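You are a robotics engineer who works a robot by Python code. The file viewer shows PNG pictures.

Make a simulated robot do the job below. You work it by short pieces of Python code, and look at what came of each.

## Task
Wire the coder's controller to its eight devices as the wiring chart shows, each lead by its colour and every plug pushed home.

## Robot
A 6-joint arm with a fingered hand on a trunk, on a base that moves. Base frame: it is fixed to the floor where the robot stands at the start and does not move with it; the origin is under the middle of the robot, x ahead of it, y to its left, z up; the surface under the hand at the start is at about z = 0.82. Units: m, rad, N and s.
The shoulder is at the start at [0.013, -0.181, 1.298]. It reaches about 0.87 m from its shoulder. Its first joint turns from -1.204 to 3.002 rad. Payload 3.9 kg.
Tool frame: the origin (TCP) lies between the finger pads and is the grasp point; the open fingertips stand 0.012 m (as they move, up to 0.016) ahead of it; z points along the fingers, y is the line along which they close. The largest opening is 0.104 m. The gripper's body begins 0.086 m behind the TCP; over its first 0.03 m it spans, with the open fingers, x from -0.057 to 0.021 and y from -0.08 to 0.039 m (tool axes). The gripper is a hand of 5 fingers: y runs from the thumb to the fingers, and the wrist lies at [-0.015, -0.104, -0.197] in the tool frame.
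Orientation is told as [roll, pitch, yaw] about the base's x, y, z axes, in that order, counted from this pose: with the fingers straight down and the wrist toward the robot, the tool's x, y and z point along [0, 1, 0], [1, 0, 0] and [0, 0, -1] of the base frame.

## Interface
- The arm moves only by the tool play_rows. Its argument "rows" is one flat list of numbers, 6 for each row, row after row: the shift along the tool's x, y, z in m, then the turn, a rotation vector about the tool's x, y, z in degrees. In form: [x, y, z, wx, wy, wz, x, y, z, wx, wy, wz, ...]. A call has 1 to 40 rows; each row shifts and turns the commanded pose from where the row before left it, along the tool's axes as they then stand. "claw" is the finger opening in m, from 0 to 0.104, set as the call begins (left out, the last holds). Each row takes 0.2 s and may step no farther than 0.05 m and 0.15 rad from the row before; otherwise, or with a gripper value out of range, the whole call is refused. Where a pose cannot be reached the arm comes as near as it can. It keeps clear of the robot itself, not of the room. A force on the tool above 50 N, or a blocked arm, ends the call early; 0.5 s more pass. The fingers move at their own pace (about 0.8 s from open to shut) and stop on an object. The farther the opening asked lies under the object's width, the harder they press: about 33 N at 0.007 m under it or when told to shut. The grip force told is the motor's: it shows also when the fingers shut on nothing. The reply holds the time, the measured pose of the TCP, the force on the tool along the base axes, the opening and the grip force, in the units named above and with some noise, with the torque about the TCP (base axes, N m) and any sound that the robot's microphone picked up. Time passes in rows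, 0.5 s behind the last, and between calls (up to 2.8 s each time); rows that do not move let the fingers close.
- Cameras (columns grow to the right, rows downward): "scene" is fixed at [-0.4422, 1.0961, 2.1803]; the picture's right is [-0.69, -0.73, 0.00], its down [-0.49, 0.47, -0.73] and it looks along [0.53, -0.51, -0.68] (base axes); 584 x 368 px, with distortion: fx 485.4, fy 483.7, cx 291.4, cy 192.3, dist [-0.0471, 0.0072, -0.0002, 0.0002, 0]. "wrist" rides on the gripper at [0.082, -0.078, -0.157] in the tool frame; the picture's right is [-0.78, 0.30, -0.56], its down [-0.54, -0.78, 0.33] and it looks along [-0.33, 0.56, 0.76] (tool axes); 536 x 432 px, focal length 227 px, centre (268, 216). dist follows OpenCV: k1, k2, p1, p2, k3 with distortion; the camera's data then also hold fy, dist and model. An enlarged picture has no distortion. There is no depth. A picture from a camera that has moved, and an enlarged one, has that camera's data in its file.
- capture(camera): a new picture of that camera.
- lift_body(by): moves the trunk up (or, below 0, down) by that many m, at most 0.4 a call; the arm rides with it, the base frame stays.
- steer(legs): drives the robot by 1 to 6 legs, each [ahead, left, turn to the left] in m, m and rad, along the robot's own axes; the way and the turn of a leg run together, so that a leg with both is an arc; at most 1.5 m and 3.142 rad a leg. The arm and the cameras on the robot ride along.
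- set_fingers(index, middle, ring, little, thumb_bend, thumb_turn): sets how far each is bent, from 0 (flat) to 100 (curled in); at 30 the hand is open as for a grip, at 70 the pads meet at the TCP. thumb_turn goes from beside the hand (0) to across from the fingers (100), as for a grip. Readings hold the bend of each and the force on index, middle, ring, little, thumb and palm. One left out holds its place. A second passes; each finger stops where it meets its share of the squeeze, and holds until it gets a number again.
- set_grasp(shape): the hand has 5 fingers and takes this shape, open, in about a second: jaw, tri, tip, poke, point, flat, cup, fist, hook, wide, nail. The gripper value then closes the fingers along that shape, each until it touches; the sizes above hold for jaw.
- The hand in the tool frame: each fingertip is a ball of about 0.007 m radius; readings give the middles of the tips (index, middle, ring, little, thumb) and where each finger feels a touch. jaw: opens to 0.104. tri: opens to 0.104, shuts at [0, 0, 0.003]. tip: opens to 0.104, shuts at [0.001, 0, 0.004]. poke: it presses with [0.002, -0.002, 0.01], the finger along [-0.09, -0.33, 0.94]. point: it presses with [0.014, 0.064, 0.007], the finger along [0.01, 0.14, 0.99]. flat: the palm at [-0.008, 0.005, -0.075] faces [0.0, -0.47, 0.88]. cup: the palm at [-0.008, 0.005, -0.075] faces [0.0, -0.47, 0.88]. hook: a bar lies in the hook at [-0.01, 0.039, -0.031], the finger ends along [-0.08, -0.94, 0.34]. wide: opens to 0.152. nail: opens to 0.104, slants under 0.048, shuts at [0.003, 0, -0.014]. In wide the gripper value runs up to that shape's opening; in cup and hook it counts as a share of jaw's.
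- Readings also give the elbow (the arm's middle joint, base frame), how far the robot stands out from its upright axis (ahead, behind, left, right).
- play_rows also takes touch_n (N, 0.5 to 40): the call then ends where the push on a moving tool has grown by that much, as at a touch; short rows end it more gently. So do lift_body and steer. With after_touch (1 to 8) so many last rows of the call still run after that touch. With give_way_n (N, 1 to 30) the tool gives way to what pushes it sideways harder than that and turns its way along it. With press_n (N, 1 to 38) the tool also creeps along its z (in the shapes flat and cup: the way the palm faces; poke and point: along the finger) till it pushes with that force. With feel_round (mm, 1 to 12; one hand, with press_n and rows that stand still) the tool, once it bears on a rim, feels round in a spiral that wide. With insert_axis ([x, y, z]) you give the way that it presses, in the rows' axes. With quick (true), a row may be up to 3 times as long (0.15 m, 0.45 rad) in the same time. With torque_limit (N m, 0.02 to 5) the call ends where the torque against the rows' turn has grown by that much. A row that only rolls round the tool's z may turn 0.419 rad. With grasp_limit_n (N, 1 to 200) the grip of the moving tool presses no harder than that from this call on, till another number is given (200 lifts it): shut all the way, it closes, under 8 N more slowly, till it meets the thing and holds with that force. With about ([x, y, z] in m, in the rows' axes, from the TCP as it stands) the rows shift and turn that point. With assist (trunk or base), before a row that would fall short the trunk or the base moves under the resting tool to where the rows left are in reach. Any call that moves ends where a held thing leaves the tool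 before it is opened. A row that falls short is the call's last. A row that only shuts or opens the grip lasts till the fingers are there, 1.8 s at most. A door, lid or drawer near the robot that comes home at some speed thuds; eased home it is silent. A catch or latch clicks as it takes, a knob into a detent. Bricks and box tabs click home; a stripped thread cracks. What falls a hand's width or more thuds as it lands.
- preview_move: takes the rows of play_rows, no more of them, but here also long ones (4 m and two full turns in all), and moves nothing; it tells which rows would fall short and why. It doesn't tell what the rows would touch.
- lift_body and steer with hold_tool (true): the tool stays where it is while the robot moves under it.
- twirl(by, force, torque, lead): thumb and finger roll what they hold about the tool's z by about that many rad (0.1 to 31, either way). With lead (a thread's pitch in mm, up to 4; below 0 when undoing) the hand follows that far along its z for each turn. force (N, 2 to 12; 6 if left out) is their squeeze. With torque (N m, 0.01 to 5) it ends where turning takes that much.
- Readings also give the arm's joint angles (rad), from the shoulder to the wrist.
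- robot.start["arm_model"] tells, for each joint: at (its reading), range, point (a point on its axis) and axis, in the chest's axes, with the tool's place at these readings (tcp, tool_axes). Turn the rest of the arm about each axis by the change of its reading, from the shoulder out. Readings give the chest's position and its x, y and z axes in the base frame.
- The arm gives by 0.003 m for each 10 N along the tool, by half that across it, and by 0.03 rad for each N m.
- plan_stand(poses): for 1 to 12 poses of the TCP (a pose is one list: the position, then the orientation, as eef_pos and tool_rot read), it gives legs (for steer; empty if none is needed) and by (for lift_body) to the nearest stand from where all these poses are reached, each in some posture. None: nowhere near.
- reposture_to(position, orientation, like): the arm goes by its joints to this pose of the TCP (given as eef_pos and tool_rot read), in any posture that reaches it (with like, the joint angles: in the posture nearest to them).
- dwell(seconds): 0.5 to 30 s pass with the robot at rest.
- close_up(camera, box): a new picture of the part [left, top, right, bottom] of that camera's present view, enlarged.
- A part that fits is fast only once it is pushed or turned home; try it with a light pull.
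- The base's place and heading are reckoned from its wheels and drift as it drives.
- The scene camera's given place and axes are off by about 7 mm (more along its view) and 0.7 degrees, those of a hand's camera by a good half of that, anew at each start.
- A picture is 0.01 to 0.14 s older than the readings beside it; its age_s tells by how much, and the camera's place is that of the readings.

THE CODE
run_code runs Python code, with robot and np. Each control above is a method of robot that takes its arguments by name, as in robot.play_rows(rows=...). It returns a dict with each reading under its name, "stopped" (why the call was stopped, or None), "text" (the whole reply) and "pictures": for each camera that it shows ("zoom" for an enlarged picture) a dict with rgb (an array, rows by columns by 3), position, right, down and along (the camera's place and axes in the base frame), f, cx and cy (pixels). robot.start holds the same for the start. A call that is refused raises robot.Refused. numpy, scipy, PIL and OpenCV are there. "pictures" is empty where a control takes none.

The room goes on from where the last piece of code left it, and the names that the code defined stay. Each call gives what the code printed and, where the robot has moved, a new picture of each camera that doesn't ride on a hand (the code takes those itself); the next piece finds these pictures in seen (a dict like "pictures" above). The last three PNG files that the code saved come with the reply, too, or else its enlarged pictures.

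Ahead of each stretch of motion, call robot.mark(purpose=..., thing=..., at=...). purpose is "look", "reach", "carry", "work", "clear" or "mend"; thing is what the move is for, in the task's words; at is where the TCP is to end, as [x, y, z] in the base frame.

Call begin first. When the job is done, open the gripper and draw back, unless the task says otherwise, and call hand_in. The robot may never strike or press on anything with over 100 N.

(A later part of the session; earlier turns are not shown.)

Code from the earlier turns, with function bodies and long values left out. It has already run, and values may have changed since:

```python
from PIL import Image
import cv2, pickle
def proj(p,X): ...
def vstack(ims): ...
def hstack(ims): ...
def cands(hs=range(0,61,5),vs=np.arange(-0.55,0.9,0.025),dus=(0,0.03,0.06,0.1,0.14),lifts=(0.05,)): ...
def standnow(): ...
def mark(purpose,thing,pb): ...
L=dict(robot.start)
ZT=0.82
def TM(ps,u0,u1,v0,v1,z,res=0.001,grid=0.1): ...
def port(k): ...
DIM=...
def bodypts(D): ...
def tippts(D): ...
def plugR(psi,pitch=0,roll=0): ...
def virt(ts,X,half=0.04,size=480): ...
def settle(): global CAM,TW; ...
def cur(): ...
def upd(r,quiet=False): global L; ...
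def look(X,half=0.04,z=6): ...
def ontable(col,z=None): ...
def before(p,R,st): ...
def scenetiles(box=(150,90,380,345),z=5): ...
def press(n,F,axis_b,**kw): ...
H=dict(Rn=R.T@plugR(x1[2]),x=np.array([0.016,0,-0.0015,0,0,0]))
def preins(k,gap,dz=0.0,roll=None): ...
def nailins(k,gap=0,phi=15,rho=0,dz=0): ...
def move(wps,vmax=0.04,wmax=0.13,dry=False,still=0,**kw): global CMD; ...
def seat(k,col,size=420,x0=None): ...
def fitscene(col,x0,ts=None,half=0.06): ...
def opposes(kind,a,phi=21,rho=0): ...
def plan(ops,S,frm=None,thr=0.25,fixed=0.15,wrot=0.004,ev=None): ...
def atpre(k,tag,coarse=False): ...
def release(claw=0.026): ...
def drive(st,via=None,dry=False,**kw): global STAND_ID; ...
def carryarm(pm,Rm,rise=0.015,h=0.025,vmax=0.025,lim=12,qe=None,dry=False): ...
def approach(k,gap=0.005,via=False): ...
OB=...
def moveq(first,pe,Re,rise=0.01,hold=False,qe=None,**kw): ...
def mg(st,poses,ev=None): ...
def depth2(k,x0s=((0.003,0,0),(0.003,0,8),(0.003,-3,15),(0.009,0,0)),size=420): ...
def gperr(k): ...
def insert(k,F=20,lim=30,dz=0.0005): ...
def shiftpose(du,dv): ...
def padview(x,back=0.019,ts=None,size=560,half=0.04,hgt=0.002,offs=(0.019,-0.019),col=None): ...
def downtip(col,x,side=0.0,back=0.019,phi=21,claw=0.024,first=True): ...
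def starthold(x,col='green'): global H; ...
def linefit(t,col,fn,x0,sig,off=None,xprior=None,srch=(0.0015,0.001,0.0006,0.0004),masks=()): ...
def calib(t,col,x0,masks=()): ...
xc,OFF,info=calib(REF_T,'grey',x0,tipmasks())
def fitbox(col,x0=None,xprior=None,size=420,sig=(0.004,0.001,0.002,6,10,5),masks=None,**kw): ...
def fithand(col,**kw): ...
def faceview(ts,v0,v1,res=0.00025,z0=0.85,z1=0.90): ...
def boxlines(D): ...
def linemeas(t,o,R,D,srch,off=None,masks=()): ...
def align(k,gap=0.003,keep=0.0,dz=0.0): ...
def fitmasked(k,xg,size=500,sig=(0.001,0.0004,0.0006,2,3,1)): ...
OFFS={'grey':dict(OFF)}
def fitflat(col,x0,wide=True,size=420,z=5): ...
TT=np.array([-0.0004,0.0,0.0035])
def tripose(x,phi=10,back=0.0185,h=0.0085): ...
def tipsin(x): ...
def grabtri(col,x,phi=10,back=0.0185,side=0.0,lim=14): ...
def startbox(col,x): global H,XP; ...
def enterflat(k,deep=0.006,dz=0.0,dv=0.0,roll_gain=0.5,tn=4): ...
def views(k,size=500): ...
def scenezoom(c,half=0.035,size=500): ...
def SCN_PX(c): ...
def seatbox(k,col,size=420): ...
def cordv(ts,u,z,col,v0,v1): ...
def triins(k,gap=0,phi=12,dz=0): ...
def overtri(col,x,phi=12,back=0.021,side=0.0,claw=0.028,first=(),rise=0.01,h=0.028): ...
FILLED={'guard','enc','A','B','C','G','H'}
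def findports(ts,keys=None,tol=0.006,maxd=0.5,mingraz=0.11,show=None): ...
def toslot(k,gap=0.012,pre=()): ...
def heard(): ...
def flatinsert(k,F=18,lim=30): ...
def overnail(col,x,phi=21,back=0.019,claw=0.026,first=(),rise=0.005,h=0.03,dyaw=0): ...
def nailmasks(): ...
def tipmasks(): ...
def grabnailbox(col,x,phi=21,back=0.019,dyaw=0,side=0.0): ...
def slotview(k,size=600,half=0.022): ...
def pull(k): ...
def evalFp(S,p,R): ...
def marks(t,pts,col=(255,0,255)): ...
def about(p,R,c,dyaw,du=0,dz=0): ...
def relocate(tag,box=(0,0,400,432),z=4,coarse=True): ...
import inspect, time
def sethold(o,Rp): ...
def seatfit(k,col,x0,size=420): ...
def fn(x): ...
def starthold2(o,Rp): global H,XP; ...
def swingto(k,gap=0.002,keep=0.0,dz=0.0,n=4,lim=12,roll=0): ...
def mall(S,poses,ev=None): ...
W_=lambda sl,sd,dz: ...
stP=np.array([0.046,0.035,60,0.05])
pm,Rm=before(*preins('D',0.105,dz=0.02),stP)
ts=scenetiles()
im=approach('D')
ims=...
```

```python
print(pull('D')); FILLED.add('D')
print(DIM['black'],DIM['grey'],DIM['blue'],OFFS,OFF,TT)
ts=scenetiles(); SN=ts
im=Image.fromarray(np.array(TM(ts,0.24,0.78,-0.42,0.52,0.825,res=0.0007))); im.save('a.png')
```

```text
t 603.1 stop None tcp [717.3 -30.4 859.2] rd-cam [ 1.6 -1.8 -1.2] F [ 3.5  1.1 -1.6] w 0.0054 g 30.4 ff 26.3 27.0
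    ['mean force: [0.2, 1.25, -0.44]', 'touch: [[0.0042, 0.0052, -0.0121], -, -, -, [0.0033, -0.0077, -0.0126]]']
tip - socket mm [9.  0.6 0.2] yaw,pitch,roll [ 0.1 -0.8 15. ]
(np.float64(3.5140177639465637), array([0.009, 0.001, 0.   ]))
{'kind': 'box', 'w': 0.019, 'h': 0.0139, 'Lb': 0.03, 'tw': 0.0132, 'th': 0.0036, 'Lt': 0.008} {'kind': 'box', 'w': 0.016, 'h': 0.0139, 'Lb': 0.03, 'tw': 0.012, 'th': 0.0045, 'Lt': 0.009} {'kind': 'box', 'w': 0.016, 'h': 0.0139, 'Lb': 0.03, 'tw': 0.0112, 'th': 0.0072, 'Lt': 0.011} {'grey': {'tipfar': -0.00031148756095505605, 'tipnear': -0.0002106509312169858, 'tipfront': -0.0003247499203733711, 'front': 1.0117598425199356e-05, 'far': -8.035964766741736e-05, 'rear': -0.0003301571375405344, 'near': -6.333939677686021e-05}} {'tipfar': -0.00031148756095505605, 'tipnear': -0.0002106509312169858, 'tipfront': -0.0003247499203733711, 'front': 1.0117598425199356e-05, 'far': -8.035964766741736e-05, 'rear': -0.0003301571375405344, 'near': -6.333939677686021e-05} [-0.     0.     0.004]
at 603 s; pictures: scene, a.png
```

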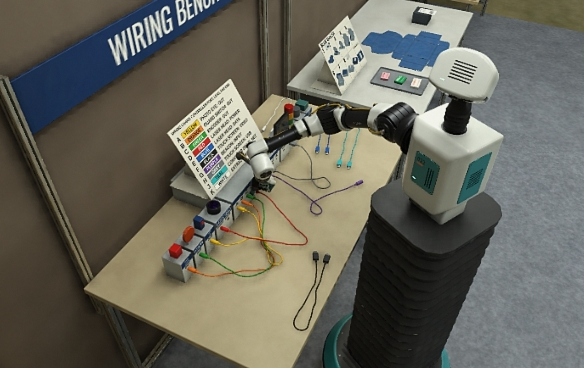

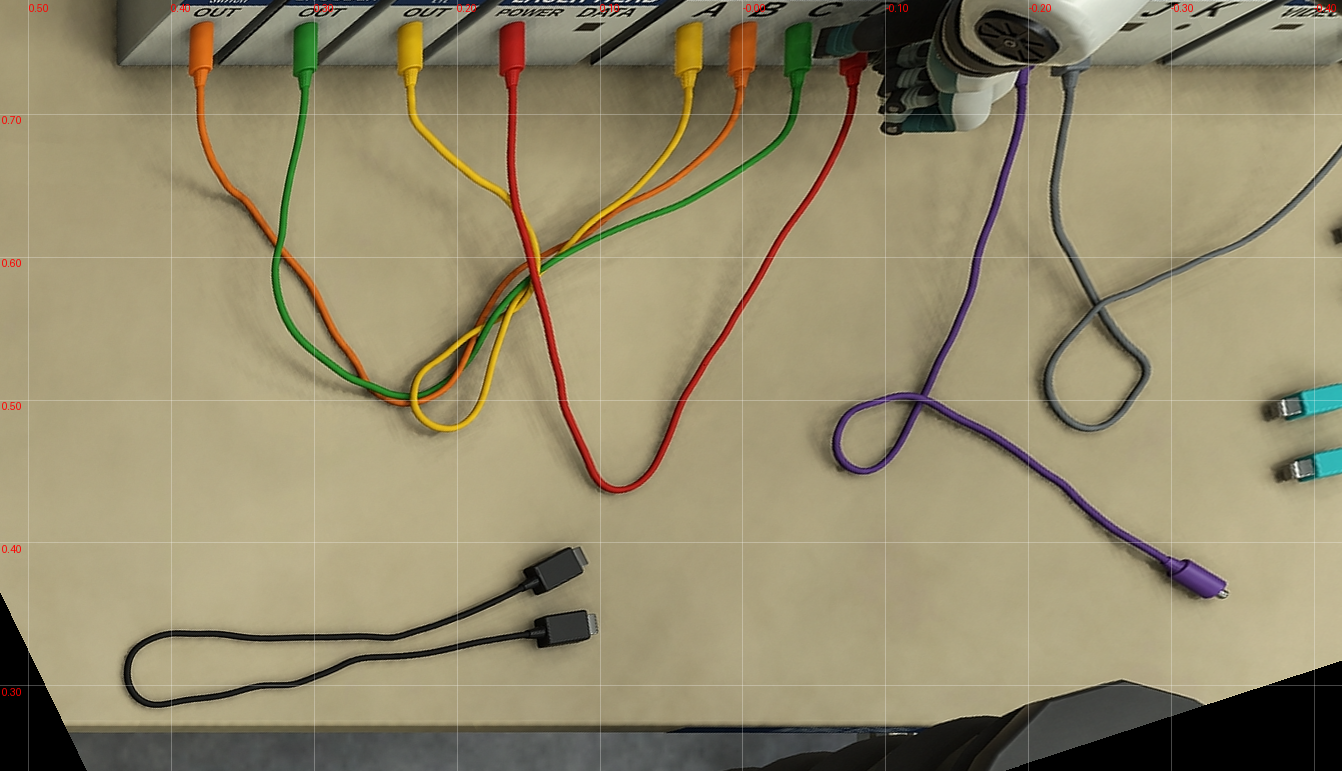

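```python
xK1,i1=fitscene('black',np.array([0.386,0.118,-65]),ts); xK2,i2=fitscene('black',np.array([0.342,0.110,-81]),ts); hstack([i1,i2]).save('a.png')
S2=cands(hs=range(55,111,5),vs=np.arange(-0.6,0.35,0.02),dus=(0,0.02,0.05,0.1),lifts=(0.05,))
def tripick(x,phi=6):
    p,R=tripose(x,phi,0.02); return [(p,R),(p+[0,0,0.035],R)]
opsF=[triins('F',-0.008,6),triins('F',0.05,6,dz=0.008),triins('F',0.10,6,dz=0.02)]
opsV=[nailins('video',-0.008,21),nailins('video',0.055,21,dz=0.01),nailins('video',0.10,21,dz=0.02)]
opsB=[nailins('beacon',-0.008,18),nailins('beacon',0.055,18,dz=0.01),nailins('beacon',0.10,18,dz=0.02)]
sts=plan([tripick(xK1),opsF,opposes('pick',xK2),opsV,opposes('pick',[0.366,-0.33,-112]),opsB],S2,ev=evalFp,thr=0.27)
```

```text
black [387.2 120.7] -60.6 70 0.33
black [342.7 113.4] -81.0 65 0.38
  stand [ 0.046  0.04  80.     0.05 ] margin 0.27
  stand [ 0.046 -0.18  80.     0.05 ] margin 0.27
  stand [  0.048  -0.18  105.      0.05 ] margin 0.35
  stand [ 0.05 -0.22 65.    0.05] margin 0.30
  stand [ 0.046 -0.3   60.     0.05 ] margin 0.35
  stand [ 0.046 -0.3   60.     0.05 ] margin 0.26
at 603 s; pictures: a.png
```

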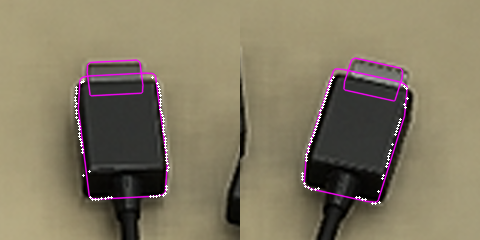

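```python
stK=np.array([0.046,0.04,80,0.05]); pg,Rg=tripose(xK1,6,0.02); pp=pg+[0,0,0.04]-0.004*plugR(xK1[2])[:,0]
pe,Re=before(pp,Rg,stK); print(pe,mg(stK,[(pp,Rg),(pg,Rg)],evalFp))
p,R=cur(); moveq([(p+[-0.008,-0.002,0.028],R,0.015)],pe,Re,rise=0.02,dry=True)
```

```text
[0.394 0.023 0.873] 0.2732362050629513
jplan qe [-0.34  0.85  1.72 -1.84  1.77  1.02] min sv 0.058 flips 0 elbow 1.13 col 0.26 max tilt 22
[[0.709, -0.032, 0.887], [0.657, -0.023, 0.895], [0.604, -0.014, 0.899], [0.552, -0.005, 0.899], [0.499, 0.005, 0.898], [0.447, 0.014, 0.889], [0.394, 0.023, 0.873]]
path n 15 margin 0.15 err 0.0000 elbow z 1.131 maxdq 0.14 qend [-0.34  0.85  1.72 -1.84  1.77  1.02]
every row is in reach
at 603 s; pictures: scene
```

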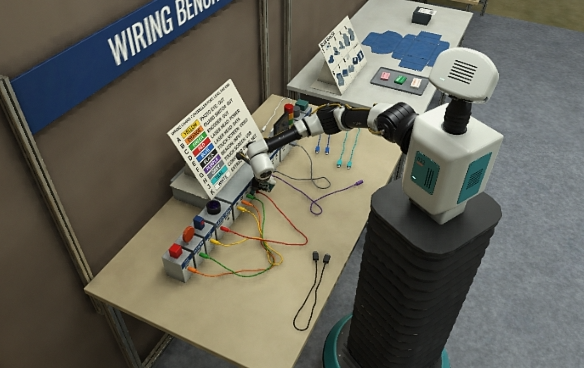

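```python
mark('clear','red lead plug in controller socket D',pe)
release(0.023); p,R=cur()
moveq([(p+[-0.008,-0.002,0.028],R,0.015)],pe,Re,rise=0.02)
t=scenezoom(port('D')+[-0.015,0.02,0],0.05,600); Image.fromarray(t['rgb']).save('a.png')
mark('reach','black lead plug',pg)
upd(robot.set_grasp(shape='tri')); drive(stK)
```

```text
t 605.2 stop None tcp [717.2 -31.7 857.7] rd-cam [ 1.3 -0.4  0.6] F [-0.2  0.2  0.1] w 0.0247 g 0.1 ff 0.0 0.1
    ['mean force: [0.5, 0.11, -0.17]']
jplan qe [-0.34  0.85  1.71 -1.83  1.77  1.02] min sv 0.059 flips 0 elbow 1.13 col 0.26 max tilt 22
[[0.709, -0.034, 0.886], [0.657, -0.024, 0.894], [0.604, -0.015, 0.898], [0.552, -0.005, 0.898], [0.499, 0.004, 0.897], [0.447, 0.013, 0.889], [0.394, 0.023, 0.873]]
t 609.5 stop None tcp [394.7  23.6 874.3] rd-cam [ 0.9 -2.4 -0.4] F [-0.4 -0.   0.9] w 0.0235 g 0.0 ff 0.1 0.0
    miss mm [0.5 0.5 1.6] deg [0.01 0.04 0.01] margin 0.15
t 610.4 stop None tcp [395.3  23.2 874.7] rd-cam [-0.3 -2.4 -1.9] F [-0.4  0.1  0.2] w 0.1013 g 0.0 ff 0.0 0.0
   drive clearance 0.022 tcp u 0.377..0.395 end [0.377 0.142 0.875]
t 612.0 stop None tcp [374.8 144.  874.9] rd-cam [ 0.2 -1.8 -0.8] F [-0.5  0.2  0.3] w 0.0969 g 0.0 ff 0.1 0.0
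   stand [ 0.046  0.035 80.363  0.05 ]
at 612 s; pictures: scene, a.png
```

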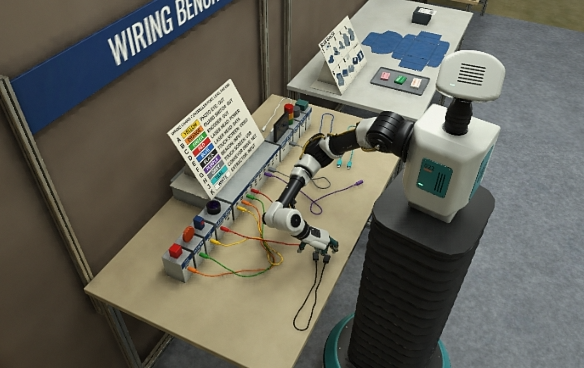

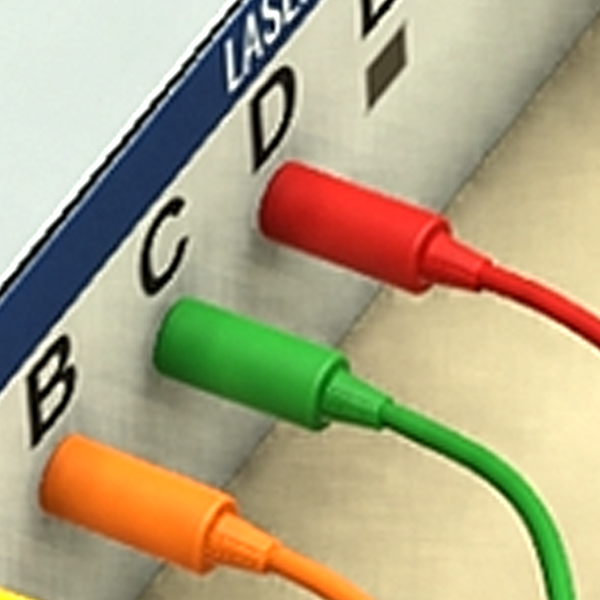

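```python
settle(); o=ontable('black')(xK1)[0]
t=virt([look(o-0.005*plugR(xK1[2])[:,0],z=6)],o-0.005*plugR(xK1[2])[:,0],0.028,700); t['rgb']=np.clip(t['rgb']*1.6,0,255).astype(np.uint8)
x2,im=fitflat('black',xK1+[0,-0.003,-3],wide=True,size=700)
hstack([Image.fromarray(t['rgb']),im]).save('a.png')
```

```text
flat fit [387.7 120.4 -61.7] n 77 good 67 rms 0.11 5
at 614 s; pictures: a.png
```

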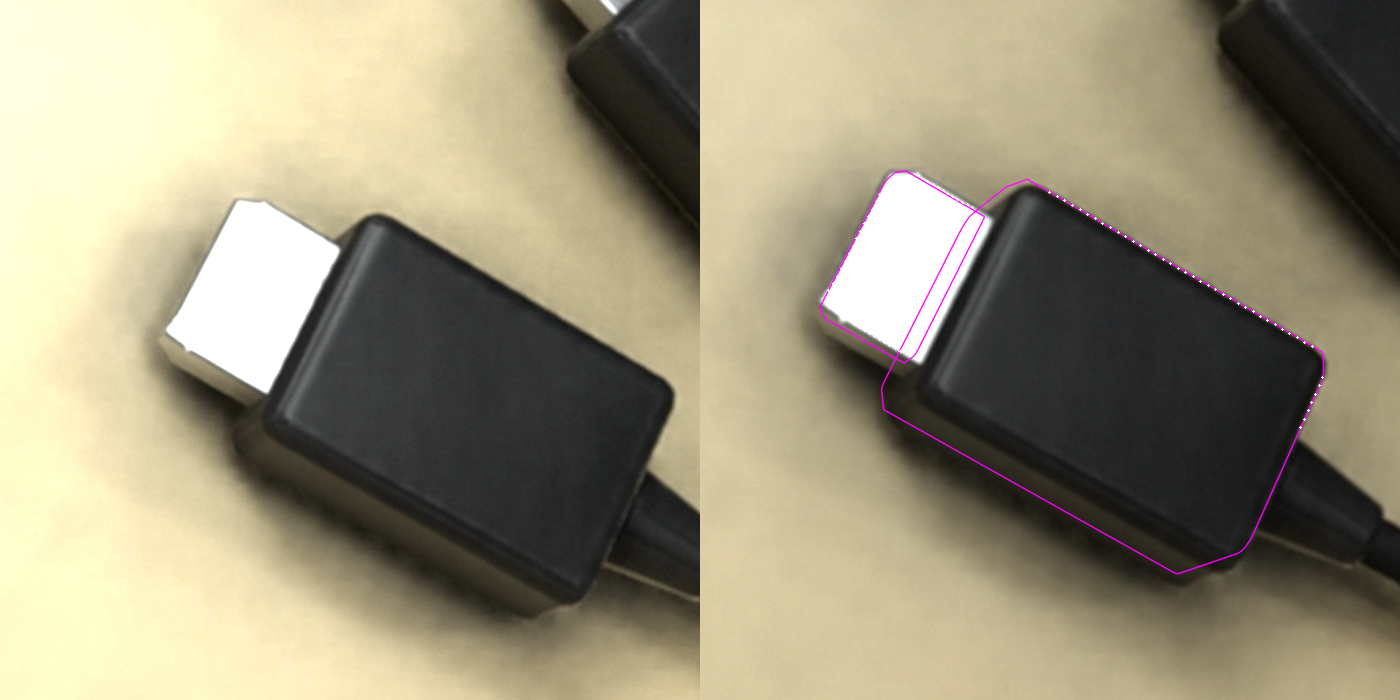

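```python
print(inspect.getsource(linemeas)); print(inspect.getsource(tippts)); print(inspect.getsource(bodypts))
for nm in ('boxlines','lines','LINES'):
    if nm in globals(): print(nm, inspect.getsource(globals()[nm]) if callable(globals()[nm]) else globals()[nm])
c=o-0.008*plugR(xK1[2])[:,0]
tK=virt([look(c,z=6)],c,0.026,1000); tK2=dict(tK); tK2['rgb']=(255*(tK['rgb']/255.)**0.6).astype(np.uint8); Image.fromarray(tK2['rgb']).save('a.png')
```

```text
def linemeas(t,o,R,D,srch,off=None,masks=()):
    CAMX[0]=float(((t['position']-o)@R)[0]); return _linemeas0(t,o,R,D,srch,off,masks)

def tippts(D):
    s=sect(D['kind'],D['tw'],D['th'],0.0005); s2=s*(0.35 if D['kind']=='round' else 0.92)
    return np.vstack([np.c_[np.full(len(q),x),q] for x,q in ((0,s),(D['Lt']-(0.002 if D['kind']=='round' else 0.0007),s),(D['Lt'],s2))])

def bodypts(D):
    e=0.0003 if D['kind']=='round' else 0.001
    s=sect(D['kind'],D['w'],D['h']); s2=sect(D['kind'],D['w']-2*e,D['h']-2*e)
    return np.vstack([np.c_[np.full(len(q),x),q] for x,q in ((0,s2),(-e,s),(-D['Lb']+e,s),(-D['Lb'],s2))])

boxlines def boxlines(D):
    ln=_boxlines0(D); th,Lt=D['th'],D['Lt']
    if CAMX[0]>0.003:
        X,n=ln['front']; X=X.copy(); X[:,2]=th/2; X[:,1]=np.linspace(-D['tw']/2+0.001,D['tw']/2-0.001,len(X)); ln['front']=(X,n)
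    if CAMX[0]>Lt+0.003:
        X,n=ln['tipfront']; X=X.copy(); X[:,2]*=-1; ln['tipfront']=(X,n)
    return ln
at 616 s; pictures: a.png
```

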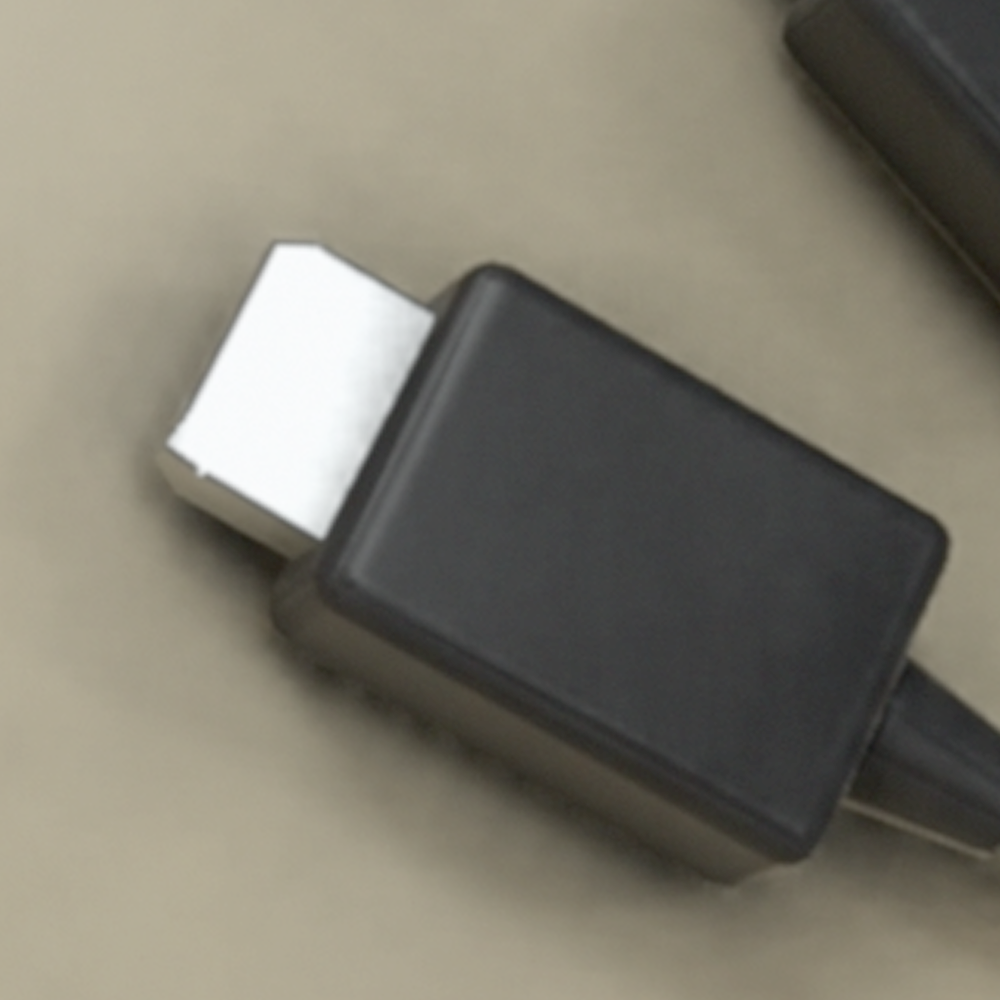

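```python
def bp(t,px,z):
    d=t['along']+t['right']*(px[0]-t['cx'])/t['f']+t['down']*(px[1]-t['cy'])/t['f']; return t['position']+d*(z-t['position'][2])/d[2]
A=plugR(-61.7); o0=np.array([0.3877,0.1204,ZT+0.00695])
for nm,px,z in [('tip root far',(435,315),0.0092),('tip root near',(325,540),0.0092),('taper far',(320,243),0.0092),('taper near',(203,468),0.0092),('front far',(275,243),0.0085),('front near',(168,443),0.0085),('tip bot root',(290,558),0.0047),('tip bot taper',(178,492),0.0047),
   ('far top 1',(520,270),0.0135),('far top 2',(930,512),0.0135),('near bot 1',(295,645),0.0007),('near bot 2',(710,878),0.0007),('rear 1',(945,560),0.0132),('rear 2',(825,835),0.0132),('near top 1',(335,610),0.0127),('near top 2',(780,860),0.0127),('front top',(325,560),0.0127),('front top2',(468,278),0.0127)]:
    print(nm,(((bp(tK,px,ZT+z)-o0)@A)*1000).round(1))
print((tK['position']-o0)@A)
```

```text
tip root far [-0.7 -6.5  2.2]
tip root near [-0.8  7.1  2.2]
taper far [ 6.3 -6.7  2.2]
taper near [6.4 6.9 2.2]
front far [ 8.3 -5.8  1.5]
front near [8.4 6.5 1.5]
tip bot root [-0.4  7.4 -2.2]
tip bot taper [ 6.3  7.3 -2.2]
far top 1 [-2.8 -9.3  6.5]
far top 2 [-27.9  -9.2   6.5]
near bot 1 [-3.4 10.1 -6.2]
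near bot 2 [-29.1  10.1  -6.2]
rear 1 [-29.9  -7.4   6.2]
rear 2 [-30.    8.9   6.2]
near top 1 [-2.3 11.1  5.8]
near top 2 [-28.5  11.    5.8]
front top [-0.7  9.1  5.8]
front top2 [-0.8 -7.8  5.8]
[0.036 0.077 0.22 ]
at 616 s; pictures: none, as the robot has not moved
```

```python
DIM['black'].update(w=0.020,tw=0.0139,th=0.0045,Lt=0.009)
OFFS['black']={k:0.0 for k in OFFS['grey']}; OFFS['black'].update(tipfar=-0.0002,tipnear=-0.0002,tipfront=-0.0002,rear=-0.0002)
xK,im=fitflat('black',np.array([0.3877,0.121,-61.7]),wide=True,size=500)
xK2,im2=fitflat('black',xK2+[0,-0.001,0],wide=True,size=500)
hstack([im,im2]).save('a.png')
pg,Rg=tripose(xK,6,0.02); A=plugR(xK[2]); A2=plugR(xK2[2])
for nm,tx in (('index',0.006),('middle',-0.011)):
    c=np.r_[xK[:2],0]+(-0.02+tx)*A[:,0]-(0.021-0.002)*A[:,1]; print(nm,((c-np.r_[xK2[:2],0])@A2*1000).round(1))
print(L['fingertips'])
```

```text
flat fit [387.6 121.3 -62.1] n 91 good 84 rms 0.12 6
flat fit [342.8 112.9 -81.7] n 98 good 73 rms 0.17 7
index [-8.6 23.   0. ]
middle [-24.6  17.3   0. ]
[[0.009, 0.0571, 0.0024], [-0.0087, 0.0596, 0.0023], [-0.0252, -0.007, -0.0557], [-0.0364, -0.0096, -0.0618], [0.0003, -0.0604, 0.0026]]
at 620 s; pictures: a.png
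```

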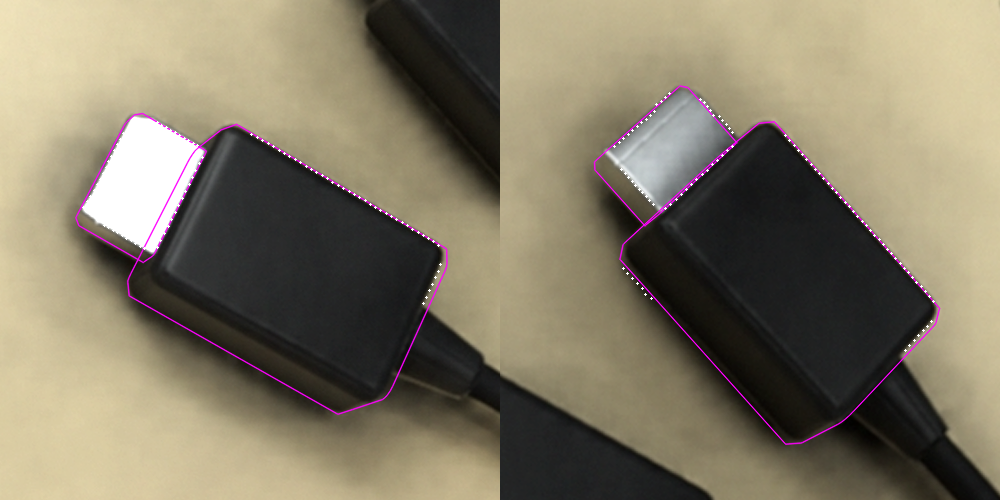

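```python
pg,Rg=tripose(xK,6,0.02); A=plugR(xK[2]); mark('reach','black lead plug',pg)
move([(pg+[0,0,0.024]+0.002*A[:,1],Rg,0.004)],claw=0.029,still=2); settle(); print(L['bend'])
xK,im=fitflat('black',xK,wide=True); tipsin(xK); tipsin(xK2); im.save('a.png')
```

```text
t 621.8 stop None tcp [380.2 140.8 855.9] rd-cam [ 0.9 -4.5  1.1] F [ 0.5  0.5 -0.4] w 0.0277 g 0.1 ff 0.0 0.0
    ['mean force: [-0.02, -0.13, -0.06]']
    miss mm [ 0.1  1.  -0.8] deg [0.1  0.22 0.39] margin 0.24
[58.0, 59.0, 95.0, 96.0, 59.0, 100.0]
flat fit [388.9 121.1 -62.2] n 86 good 67 rms 0.14 7
   tips [array([-11.4, -19. ,  31.9]), array([-28.9, -20.7,  31.2]), array([-22.1,  22.8,  31.5])] [0.0, 0.0, 0.1, 0.0, 0.0, 0.0]
   tips [array([-5.8, 25.2, 31.9]), array([-21.7,  17.7,  31.2]), array([-29.8,  61. ,  31.5])] [0.0, 0.0, 0.1, 0.0, 0.0, 0.0]
at 622 s; pictures: scene, a.png
```

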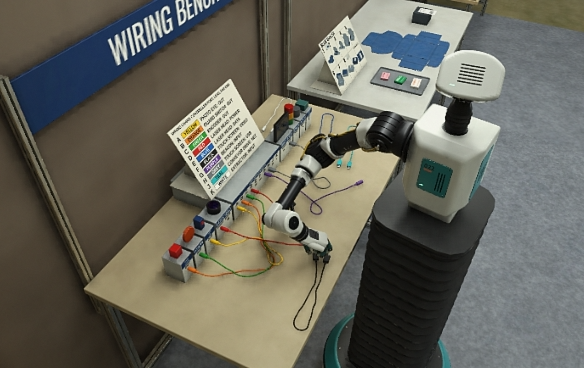

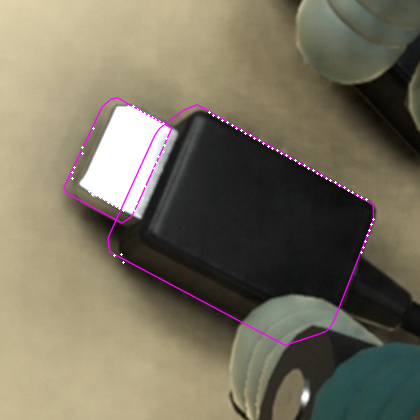

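```python
grabtri('black',xK,phi=6,back=0.0212,side=0.002,lim=14); print(L['finger forces'],L['gripper_width'])
```

```text
t 623.3 stop None tcp [381.1 139.2 834.9] rd-cam [-1.  -2.9  0.1] F [ 2.9 -0.7  7.4] w 0.0279 g 0.2 ff 0.0 0.0
    ['touch: [-, [-0.0106, 0.0318, 0.0021], -, -, -]']
    miss mm [ 0.2 -1.6  1.7] deg [-0.17  0.05 -0.02] margin 0.27
flat fit [388.3 119.4 -67.9] n 68 good 47 rms 0.14 7
   tips [array([ -9.1, -18.6,  10.9]), array([-26.9, -18.3,  10.1]), array([-22.7,  23.1,  10.9])] [0.0, 7.2, 0.0, 0.0, 0.0, 0.0]
t 624.9 stop None tcp [381.  140.  834.4] rd-cam [-1.4 -3.9  0.2] F [0.9 0.1 2.1] w 0.0155 g 14.0 ff 7.4 14.2
    ['mean force: [0.4, 0.0, 1.78]', 'touch: [[0.0081, 0.01, 0.0039], [-0.0088, 0.0092, 0.0042], -, -, [-0.0015, -0.0112, 0.0034]]']
flat fit [390.9 122.  -64.8] n 65 good 52 rms 0.13 7
   tips [array([-11.6, -14.8,  10.6]), array([-28.7, -14.7,   9.2]), array([-20.8,  15.7,  11.2])] [7.4, 9.3, 0.0, 0.0, 14.2, 0.0]
calib [390.4  123.17 -64.09] n 61 rms 0.040 {'tipfar': -0.12, 'tipnear': -0.39, 'tipfront': -0.59, 'front': 0.04, 'near': -0.06} slopes {'tipfar': 0.03, 'tipnear': -0.09, 'tipfront': 0.15, 'front': 0.03, 'near': 0.06}
in hand mm [19.2 -0.6 -3.6]
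[7.4, 9.3, 0.0, 0.0, 14.2, 0.0] 0.0155
at 625 s; pictures: scene, a.png
```

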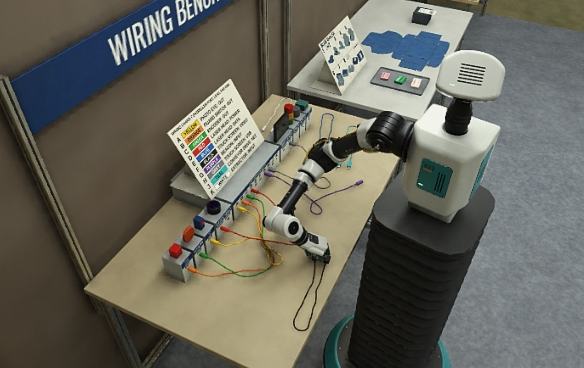

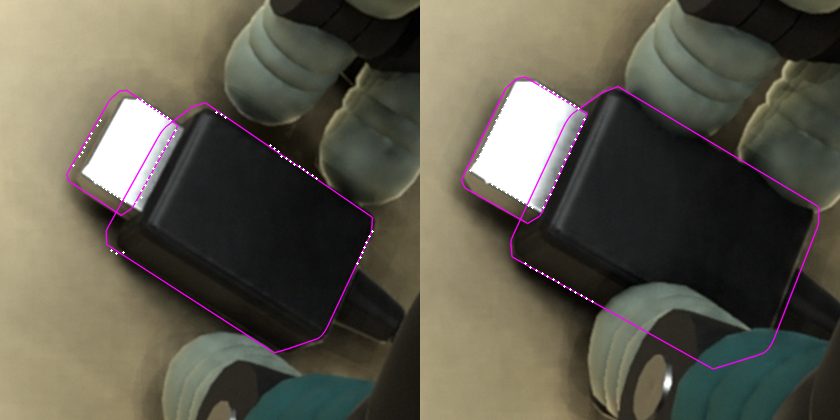

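```python
mark('mend','black lead plug',cur()[0]-[0,0,0.002])
press(4,2,[0,0,-1],claw=0.0225); tipsin([0.3904,0.1232,-64.1])
press(5,2,[0,0,-1],claw=0.0,grasp_limit_n=14)
x3,_=fitflat('black',np.array([0.3904,0.1232,-64.1]),wide=False); tipsin(x3); im=startbox('black',x3); H['n0']=H['info']['n']; im.resize((700,700)).save('a.png')
```

```text
t 626.3 stop None tcp [381.  140.5 834.2] rd-cam [-0.4 -2.8 -0.5] F [1.  0.4 1.7] w 0.0212 g 0.0 ff 0.1 0.0
    ['mean force: [1.23, 0.75, 1.76]', 'touch: [-, [-0.0097, 0.0345, 0.001], -, -, -]']
   tips [array([-10.7, -16.9,  10.1]), array([-27.5, -19.1,   8.2]), array([-19.8,  18.7,  10.6])] [0.1, 2.0, 0.0, 0.0, 0.0, 0.0]
t 627.8 stop None tcp [380.5 140.1 832.7] rd-cam [ 1.4 -2.6  0.8] F [-0.7 -0.3  3.2] w 0.0155 g 13.6 ff 7.9 13.8
    ['mean force: [-0.2, -0.09, 1.1]', 'touch: [[0.0091, 0.0097, 0.0032], [-0.008, 0.009, 0.0032], -, -, [-0.0013, -0.0104, 0.0036]]']
flat fit [389.9 122.7 -64. ] n 62 good 44 rms 0.18 6
   tips [array([-10.1, -15.2,   9.2]), array([-28.4, -15.5,   7.4]), array([-19.3,  16.3,   9. ])] [7.9, 6.4, 0.0, 0.0, 13.8, 0.0]
calib [389.79 122.63 -64.48] n 65 rms 0.031 {'tipfar': -0.42, 'tipnear': -0.08, 'tipfront': -0.58, 'front': 0.05, 'far': -0.3, 'near': 0.0} slopes {'tipfar': -0.02, 'tipnear': -0.03, 'tipfront': 0.03, 'front': -0.1, 'far': 0.08, 'near': -0.05}
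in hand mm [19.3 -0.4 -1.7]
at 628 s; pictures: scene, a.png
```

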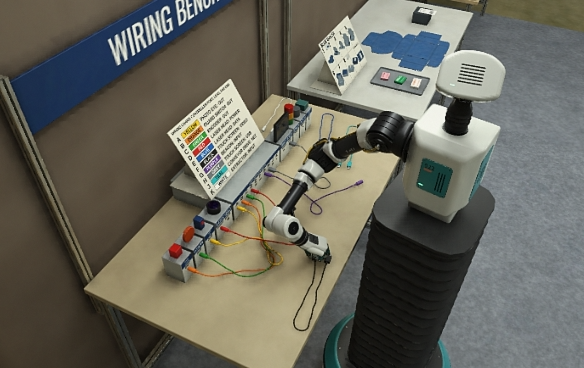

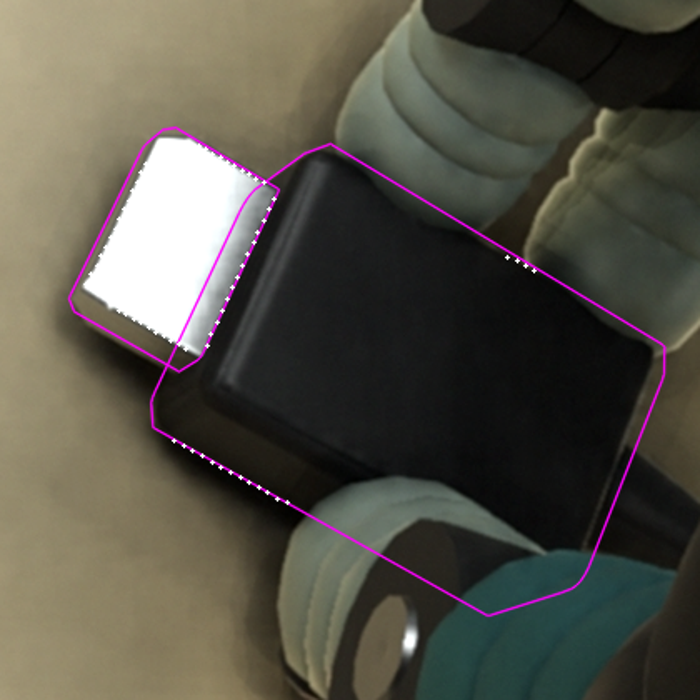

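```python
S3=cands(hs=range(70,91,5),vs=np.arange(-0.26,-0.05,0.01),dus=(0,0.015),lifts=(0.05,)); s=standnow()
m2=mall(S3,[preins('F',-0.016),preins('F',0.045,dz=0.01),preins('F',0.13,dz=0.02)])
cost=np.hypot(S3[:,0]-s[0],S3[:,1]-s[1])+0.004*np.abs(S3[:,2]-s[2])+3*np.maximum(0,0.3-m2)
for j in np.argsort(cost)[:5]: print(S3[j].round(3),m2[j].round(2))
stP=S3[np.argmin(cost)]; pm,Rm=before(*preins('F',0.13,dz=0.02),stP); print(pm); carryarm(pm,Rm,rise=0.01,dry=True); drive(stP,dry=True)
```

```text
[ 0.039 -0.09  70.     0.05 ] 0.3
[ 0.054 -0.09  70.     0.05 ] 0.29
[ 0.06 -0.13 75.    0.05] 0.28
[ 0.045 -0.13  75.     0.05 ] 0.28
[ 0.066 -0.17  80.     0.05 ] 0.27
[0.578 0.113 0.896]
jplan qe [-0.47  1.26  1.66 -2.18  1.73 -0.22] min sv 0.047 flips 0 elbow 1.13 col 0.26 max tilt 6
[[0.38, 0.14, 0.858], [0.413, 0.136, 0.869], [0.446, 0.131, 0.879], [0.479, 0.126, 0.886], [0.512, 0.121, 0.892], [0.545, 0.115, 0.895], [0.578, 0.113, 0.896]]
path n 17 margin 0.15 err 0.0000 elbow z 1.117 maxdq 0.12 qend [-0.47  1.26  1.66 -2.18  1.73 -0.22]
every row is in reach
   drive clearance 0.039 tcp u 0.380..0.389 end [ 0.387 -0.047  0.833]
at 628 s; pictures: scene
```

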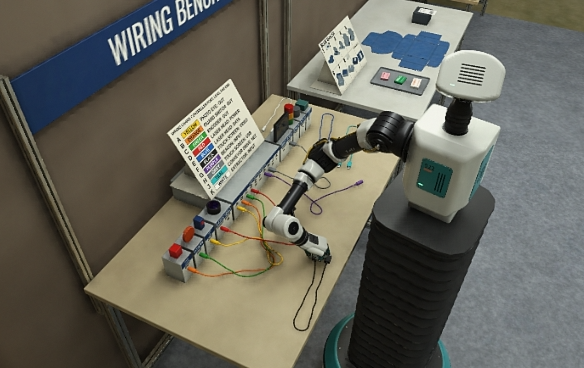

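```python
mark('carry','black lead plug to controller socket F',preins('F',0.045,dz=0.01)[0])
carryarm(pm,Rm,rise=0.01,lim=18)
drive(stP,touch_n=6)
```

```text
jplan qe [-0.47  1.26  1.66 -2.18  1.73 -0.22] min sv 0.047 flips 0 elbow 1.13 col 0.26 max tilt 6
[[0.38, 0.14, 0.858], [0.413, 0.136, 0.869], [0.446, 0.131, 0.879], [0.479, 0.126, 0.886], [0.512, 0.121, 0.892], [0.545, 0.115, 0.895], [0.578, 0.113, 0.896]]
t 631.6 stop None tcp [577.5 112.3 895.8] rd-cam [ 0.9 -2.3 -0.5] F [ 1.   0.3 -0.7] w 0.0144 g 18.6 ff 10.1 17.9
    ['touch: [[0.0087, 0.0101, 0.004], [-0.0078, 0.0092, 0.0044], -, -, [-0.0001, -0.0111, 0.0029]]']
    miss mm [-0.  -0.3  0.1] deg [-0.16  0.26 -0.25] margin 0.15
   drive clearance 0.039 tcp u 0.576..0.582 end [ 0.576 -0.11   0.896]
t 635.1 stop None tcp [ 574.4 -109.3  895.1] rd-cam [ 2.1 -3.5 -0.1] F [-0.3  0.  -1.7] w 0.0139 g 17.8 ff 8.9 17.8
    ['touch: [[0.0099, 0.0098, 0.0033], [-0.0081, 0.0089, 0.0042], -, -, [0.0001, -0.0117, 0.0027]]']
   stand [ 0.037 -0.085 69.935  0.05 ]
at 635 s; pictures: scene
```

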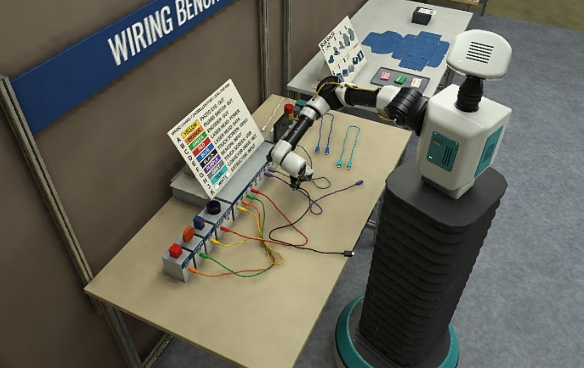

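```python
settle(); im=atpre('F','k1b',coarse=True); ts=scenetiles()
vstack([im,Image.fromarray(np.array(TM(ts,0.26,0.80,-0.35,0.45,0.825,res=0.0008)))]).save('a.png'); print(L['finger forces'])
seat('D','red').save('b.png')
```

```text
in hand: ahead,left,up mm [19.9 -0.6 -3.2] yaw,pitch,roll [ 2.5  6.6 -1.5] n 71 good 60 rms 0.09
coarse score 4.4 of 8: yaw -0.2 du 1 dv -3
located; shift mm [-0.5 -0.5] yaw 0.19 stand [ 0.037 -0.089 69.925  0.05 ] resid dv,dz {'E': (-0.0, 0.1), 'F': (-0.0, -0.0), 'J': (-0.0, -0.1), 'K': (0.0, -0.0), 'video': (0.2, -0.1), 'beacon': (0.2, -0.3)}
tip - socket mm [-130.5   -2.5   21.2] yaw,pitch,roll [ 2.1  6.2 -1.6]
[8.9, 8.7, 0.1, 0.0, 17.8, 0.0]
D depth mm, yaw, pitch [9.5 0.  0. ] 2 9
at 635 s; pictures: a.png, b.png
```

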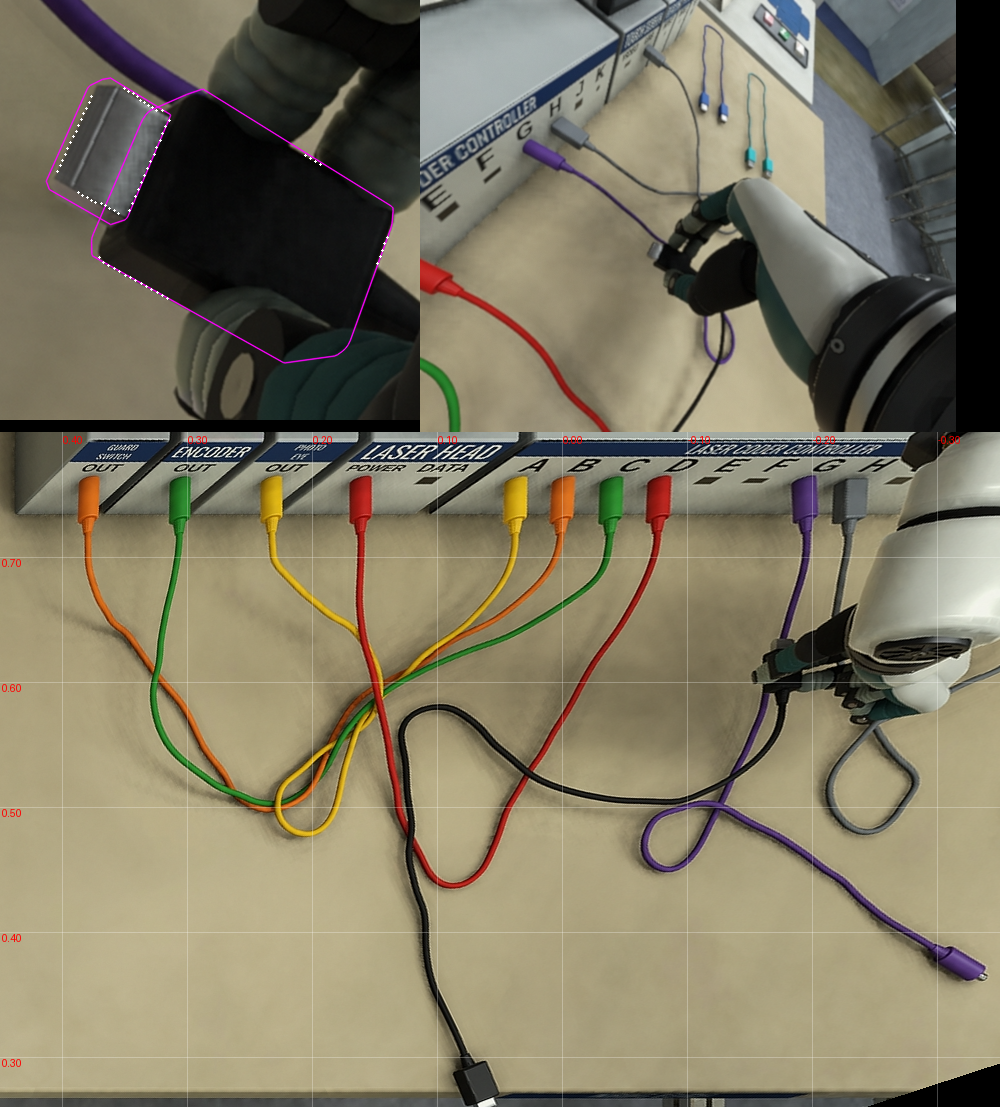

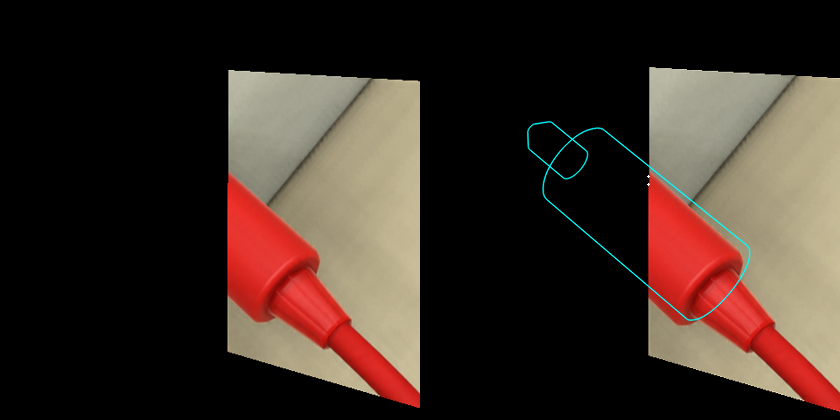

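```python
im=toslot('F',gap=0.013)
p,R=cur(); print('lean',np.degrees(np.arcsin(R[0,2])))
t=scenezoom(port('F')+[-0.012,0,0],0.03,600); t['rgb']=np.clip(t['rgb']*0.9,0,255).astype(np.uint8)
def ovl(t,k=None,size=600):
    p,R=cur(); o=p+R@H['o']; Rp=R@H['R']; D=DIM[H['col']]; im=np.ascontiguousarray(t['rgb']).copy()
    def poly(X,c): cv2.polylines(im,[np.int32(np.round(proj(t,X)*8))],True,c,1,cv2.LINE_AA,3)
    a,b=D['tw']/2,D['th']/2
    poly(np.array([[0,a,b],[D['Lt']-0.002,a,b],[D['Lt']-0.002,-a,b],[0,-a,b]])@Rp.T+o,(255,0,255))
    poly(np.array([[0,a,b],[D['Lt']-0.002,a,b],[D['Lt']-0.002,a,-b],[0,a,-b]])@Rp.T+o,(255,0,255))
    a2,b2=D['w']/2,D['h']/2
    poly(np.array([[0,a2,b2],[-0.03,a2,b2],[-0.03,-a2,b2],[0,-a2,b2]])@Rp.T+o,(255,255,0))
    poly(np.array([[0,a2,b2],[-0.03,a2,b2],[-0.03,a2,-b2],[0,a2,-b2]])@Rp.T+o,(255,255,0))
    if k: poly(port(k)+np.array([[0,a+0.0006,b+0.0006],[0,-a-0.0006,b+0.0006],[0,-a-0.0006,-b-0.0006],[0,a+0.0006,-b-0.0006]]),(0,255,255))
    return Image.fromarray(im).resize((size,size))
vstack([hstack([im.resize((600,600)),Image.fromarray(t['rgb'])]),hstack([ovl(t,'F')])]).save('a.png')
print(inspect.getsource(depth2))
```

```text
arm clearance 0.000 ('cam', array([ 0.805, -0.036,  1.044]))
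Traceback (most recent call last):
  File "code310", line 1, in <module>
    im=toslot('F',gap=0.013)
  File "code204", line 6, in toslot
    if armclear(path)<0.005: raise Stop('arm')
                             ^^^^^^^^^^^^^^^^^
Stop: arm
at 635 s; pictures: scene
```

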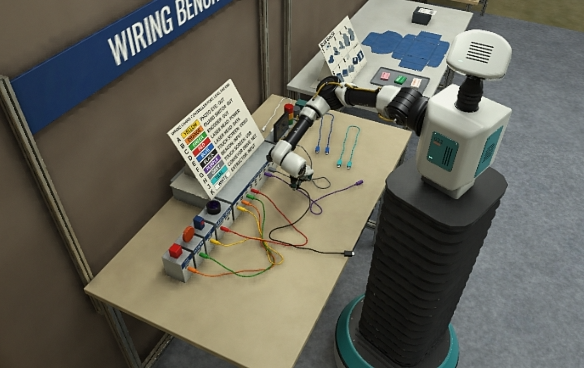

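```python
print(OB)
sc=scenetiles(box=(155,65,285,205),z=4.2)
X=np.array([0.87,0.0,1.03]); t=virt(sc,X,0.3,900); Image.fromarray(t['rgb']).save('a.png'); tCh=t
```

```text
[([0.735, -0.63, 0.82], [0.83, 0.44, 0.922]), ([0.76, -0.415, 0.92], [0.79, -0.295, 1.015]), ([0.755, -0.48, 0.92], [0.8, -0.43, 1.02]), ([0.755, -0.55, 0.92], [0.81, -0.5, 0.975]), ([0.755, -0.62, 0.92], [0.81, -0.57, 0.955]), ([0.75, 0.14, 0.92], [0.81, 0.2, 0.953]), ([0.75, 0.25, 0.92], [0.81, 0.43, 0.983]), ([0.83, -0.3, 0.82], [1.05, 0.12, 1.25])]
at 635 s; pictures: a.png
```

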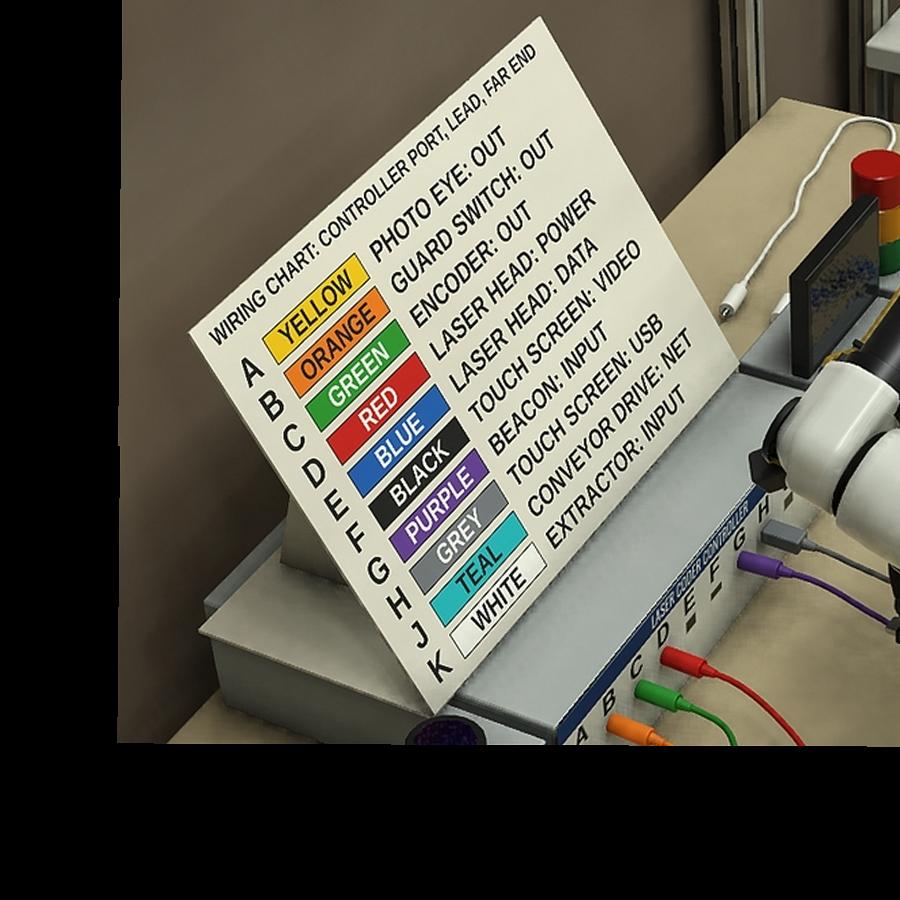

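```python
def bpax(t,px,ax,val):
    d=t['along']+t['right']*(px[0]-t['cx'])/t['f']+t['down']*(px[1]-t['cy'])/t['f']; return t['position']+d*(val-t['position'][ax])/d[ax]
for z0 in (0.92,0.93):
    b1=bpax(tCh,(432,714),2,z0); b2=bpax(tCh,(740,368),2,z0); t1=bpax(tCh,(190,330),1,b1[1]); t2=bpax(tCh,(541,16),1,b2[1]); print(b1.round(3),b2.round(3),t1.round(3),t2.round(3))
```

```text
[0.816 0.128 0.92 ] [ 0.809 -0.29   0.92 ] [0.961 0.128 1.186] [ 0.957 -0.29   1.187]
[0.809 0.137 0.93 ] [ 0.803 -0.278  0.93 ] [0.954 0.137 1.194] [ 0.95  -0.278  1.195]
at 635 s; pictures: none, as the robot has not moved
```

```python
OB[:]=OB[:-1]+[([0.805+0.555*(z-0.92),-0.3,0.82],[1.05,0.14,z+0.02]) for z in np.arange(0.92,1.19,0.02)]
im=toslot('F',gap=0.013)
p,R=cur(); print('lean',np.degrees(np.arcsin(R[0,2])))
t=scenezoom(port('F')+[-0.012,0,0],0.03,600); t['rgb']=np.clip(t['rgb']*0.9,0,255).astype(np.uint8)
def ovl(t,k=None,size=600):
    p,R=cur(); o=p+R@H['o']; Rp=R@H['R']; D=DIM[H['col']]; im=np.ascontiguousarray(t['rgb']).copy()
    def poly(X,c): cv2.polylines(im,[np.int32(np.round(proj(t,X)*8))],True,c,1,cv2.LINE_AA,3)
    a,b=D['tw']/2,D['th']/2
    poly(np.array([[0,a,b],[D['Lt']-0.002,a,b],[D['Lt']-0.002,-a,b],[0,-a,b]])@Rp.T+o,(255,0,255))
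    poly(np.array([[0,a,b],[D['Lt']-0.002,a,b],[D['Lt']-0.002,a,-b],[0,a,-b]])@Rp.T+o,(255,0,255))
    a2,b2=D['w']/2,D['h']/2
    poly(np.array([[0,a2,b2],[-0.03,a2,b2],[-0.03,-a2,b2],[0,-a2,b2]])@Rp.T+o,(255,255,0))
    poly(np.array([[0,a2,b2],[-0.03,a2,b2],[-0.03,a2,-b2],[0,a2,-b2]])@Rp.T+o,(255,255,0))
    if k: poly(port(k)+np.array([[0,a+0.0006,b+0.0006],[0,-a-0.0006,b+0.0006],[0,-a-0.0006,-b-0.0006],[0,a+0.0006,-b-0.0006]]),(0,255,255))
    return Image.fromarray(im).resize((size,size))
hstack([im.resize((600,600)),Image.fromarray(t['rgb']),ovl(t,'F')]).save('a.png')
```

```text
arm clearance 0.026 ('cam', array([ 0.805, -0.036,  1.044]))
t 637.8 stop None tcp [ 695.  -110.9  878.9] rd-cam [ 0.2 -1.4 -0.2] F [-0.4 -0.5  0. ] w 0.0139 g 17.8 ff 9.2 17.6
    ['touch: [[0.0092, 0.0092, 0.0038], [-0.0085, 0.0085, 0.0025], -, -, [-0.0009, -0.012, 0.0028]]']
    miss mm [ 2.1 -1.6  1.8] deg [-0.11 -0.28  0.14] margin 0.26
in hand: ahead,left,up mm [18.4 -1.  -4. ] yaw,pitch,roll [ 4.8 10.7 -1.7] n 58 good 57 rms 0.06
tip - socket mm [-12.1  -0.8   3.1] yaw,pitch,roll [ 2.3  4.4 -0.1]
lean -0.12136817202890311
at 638 s; pictures: scene, a.png
```

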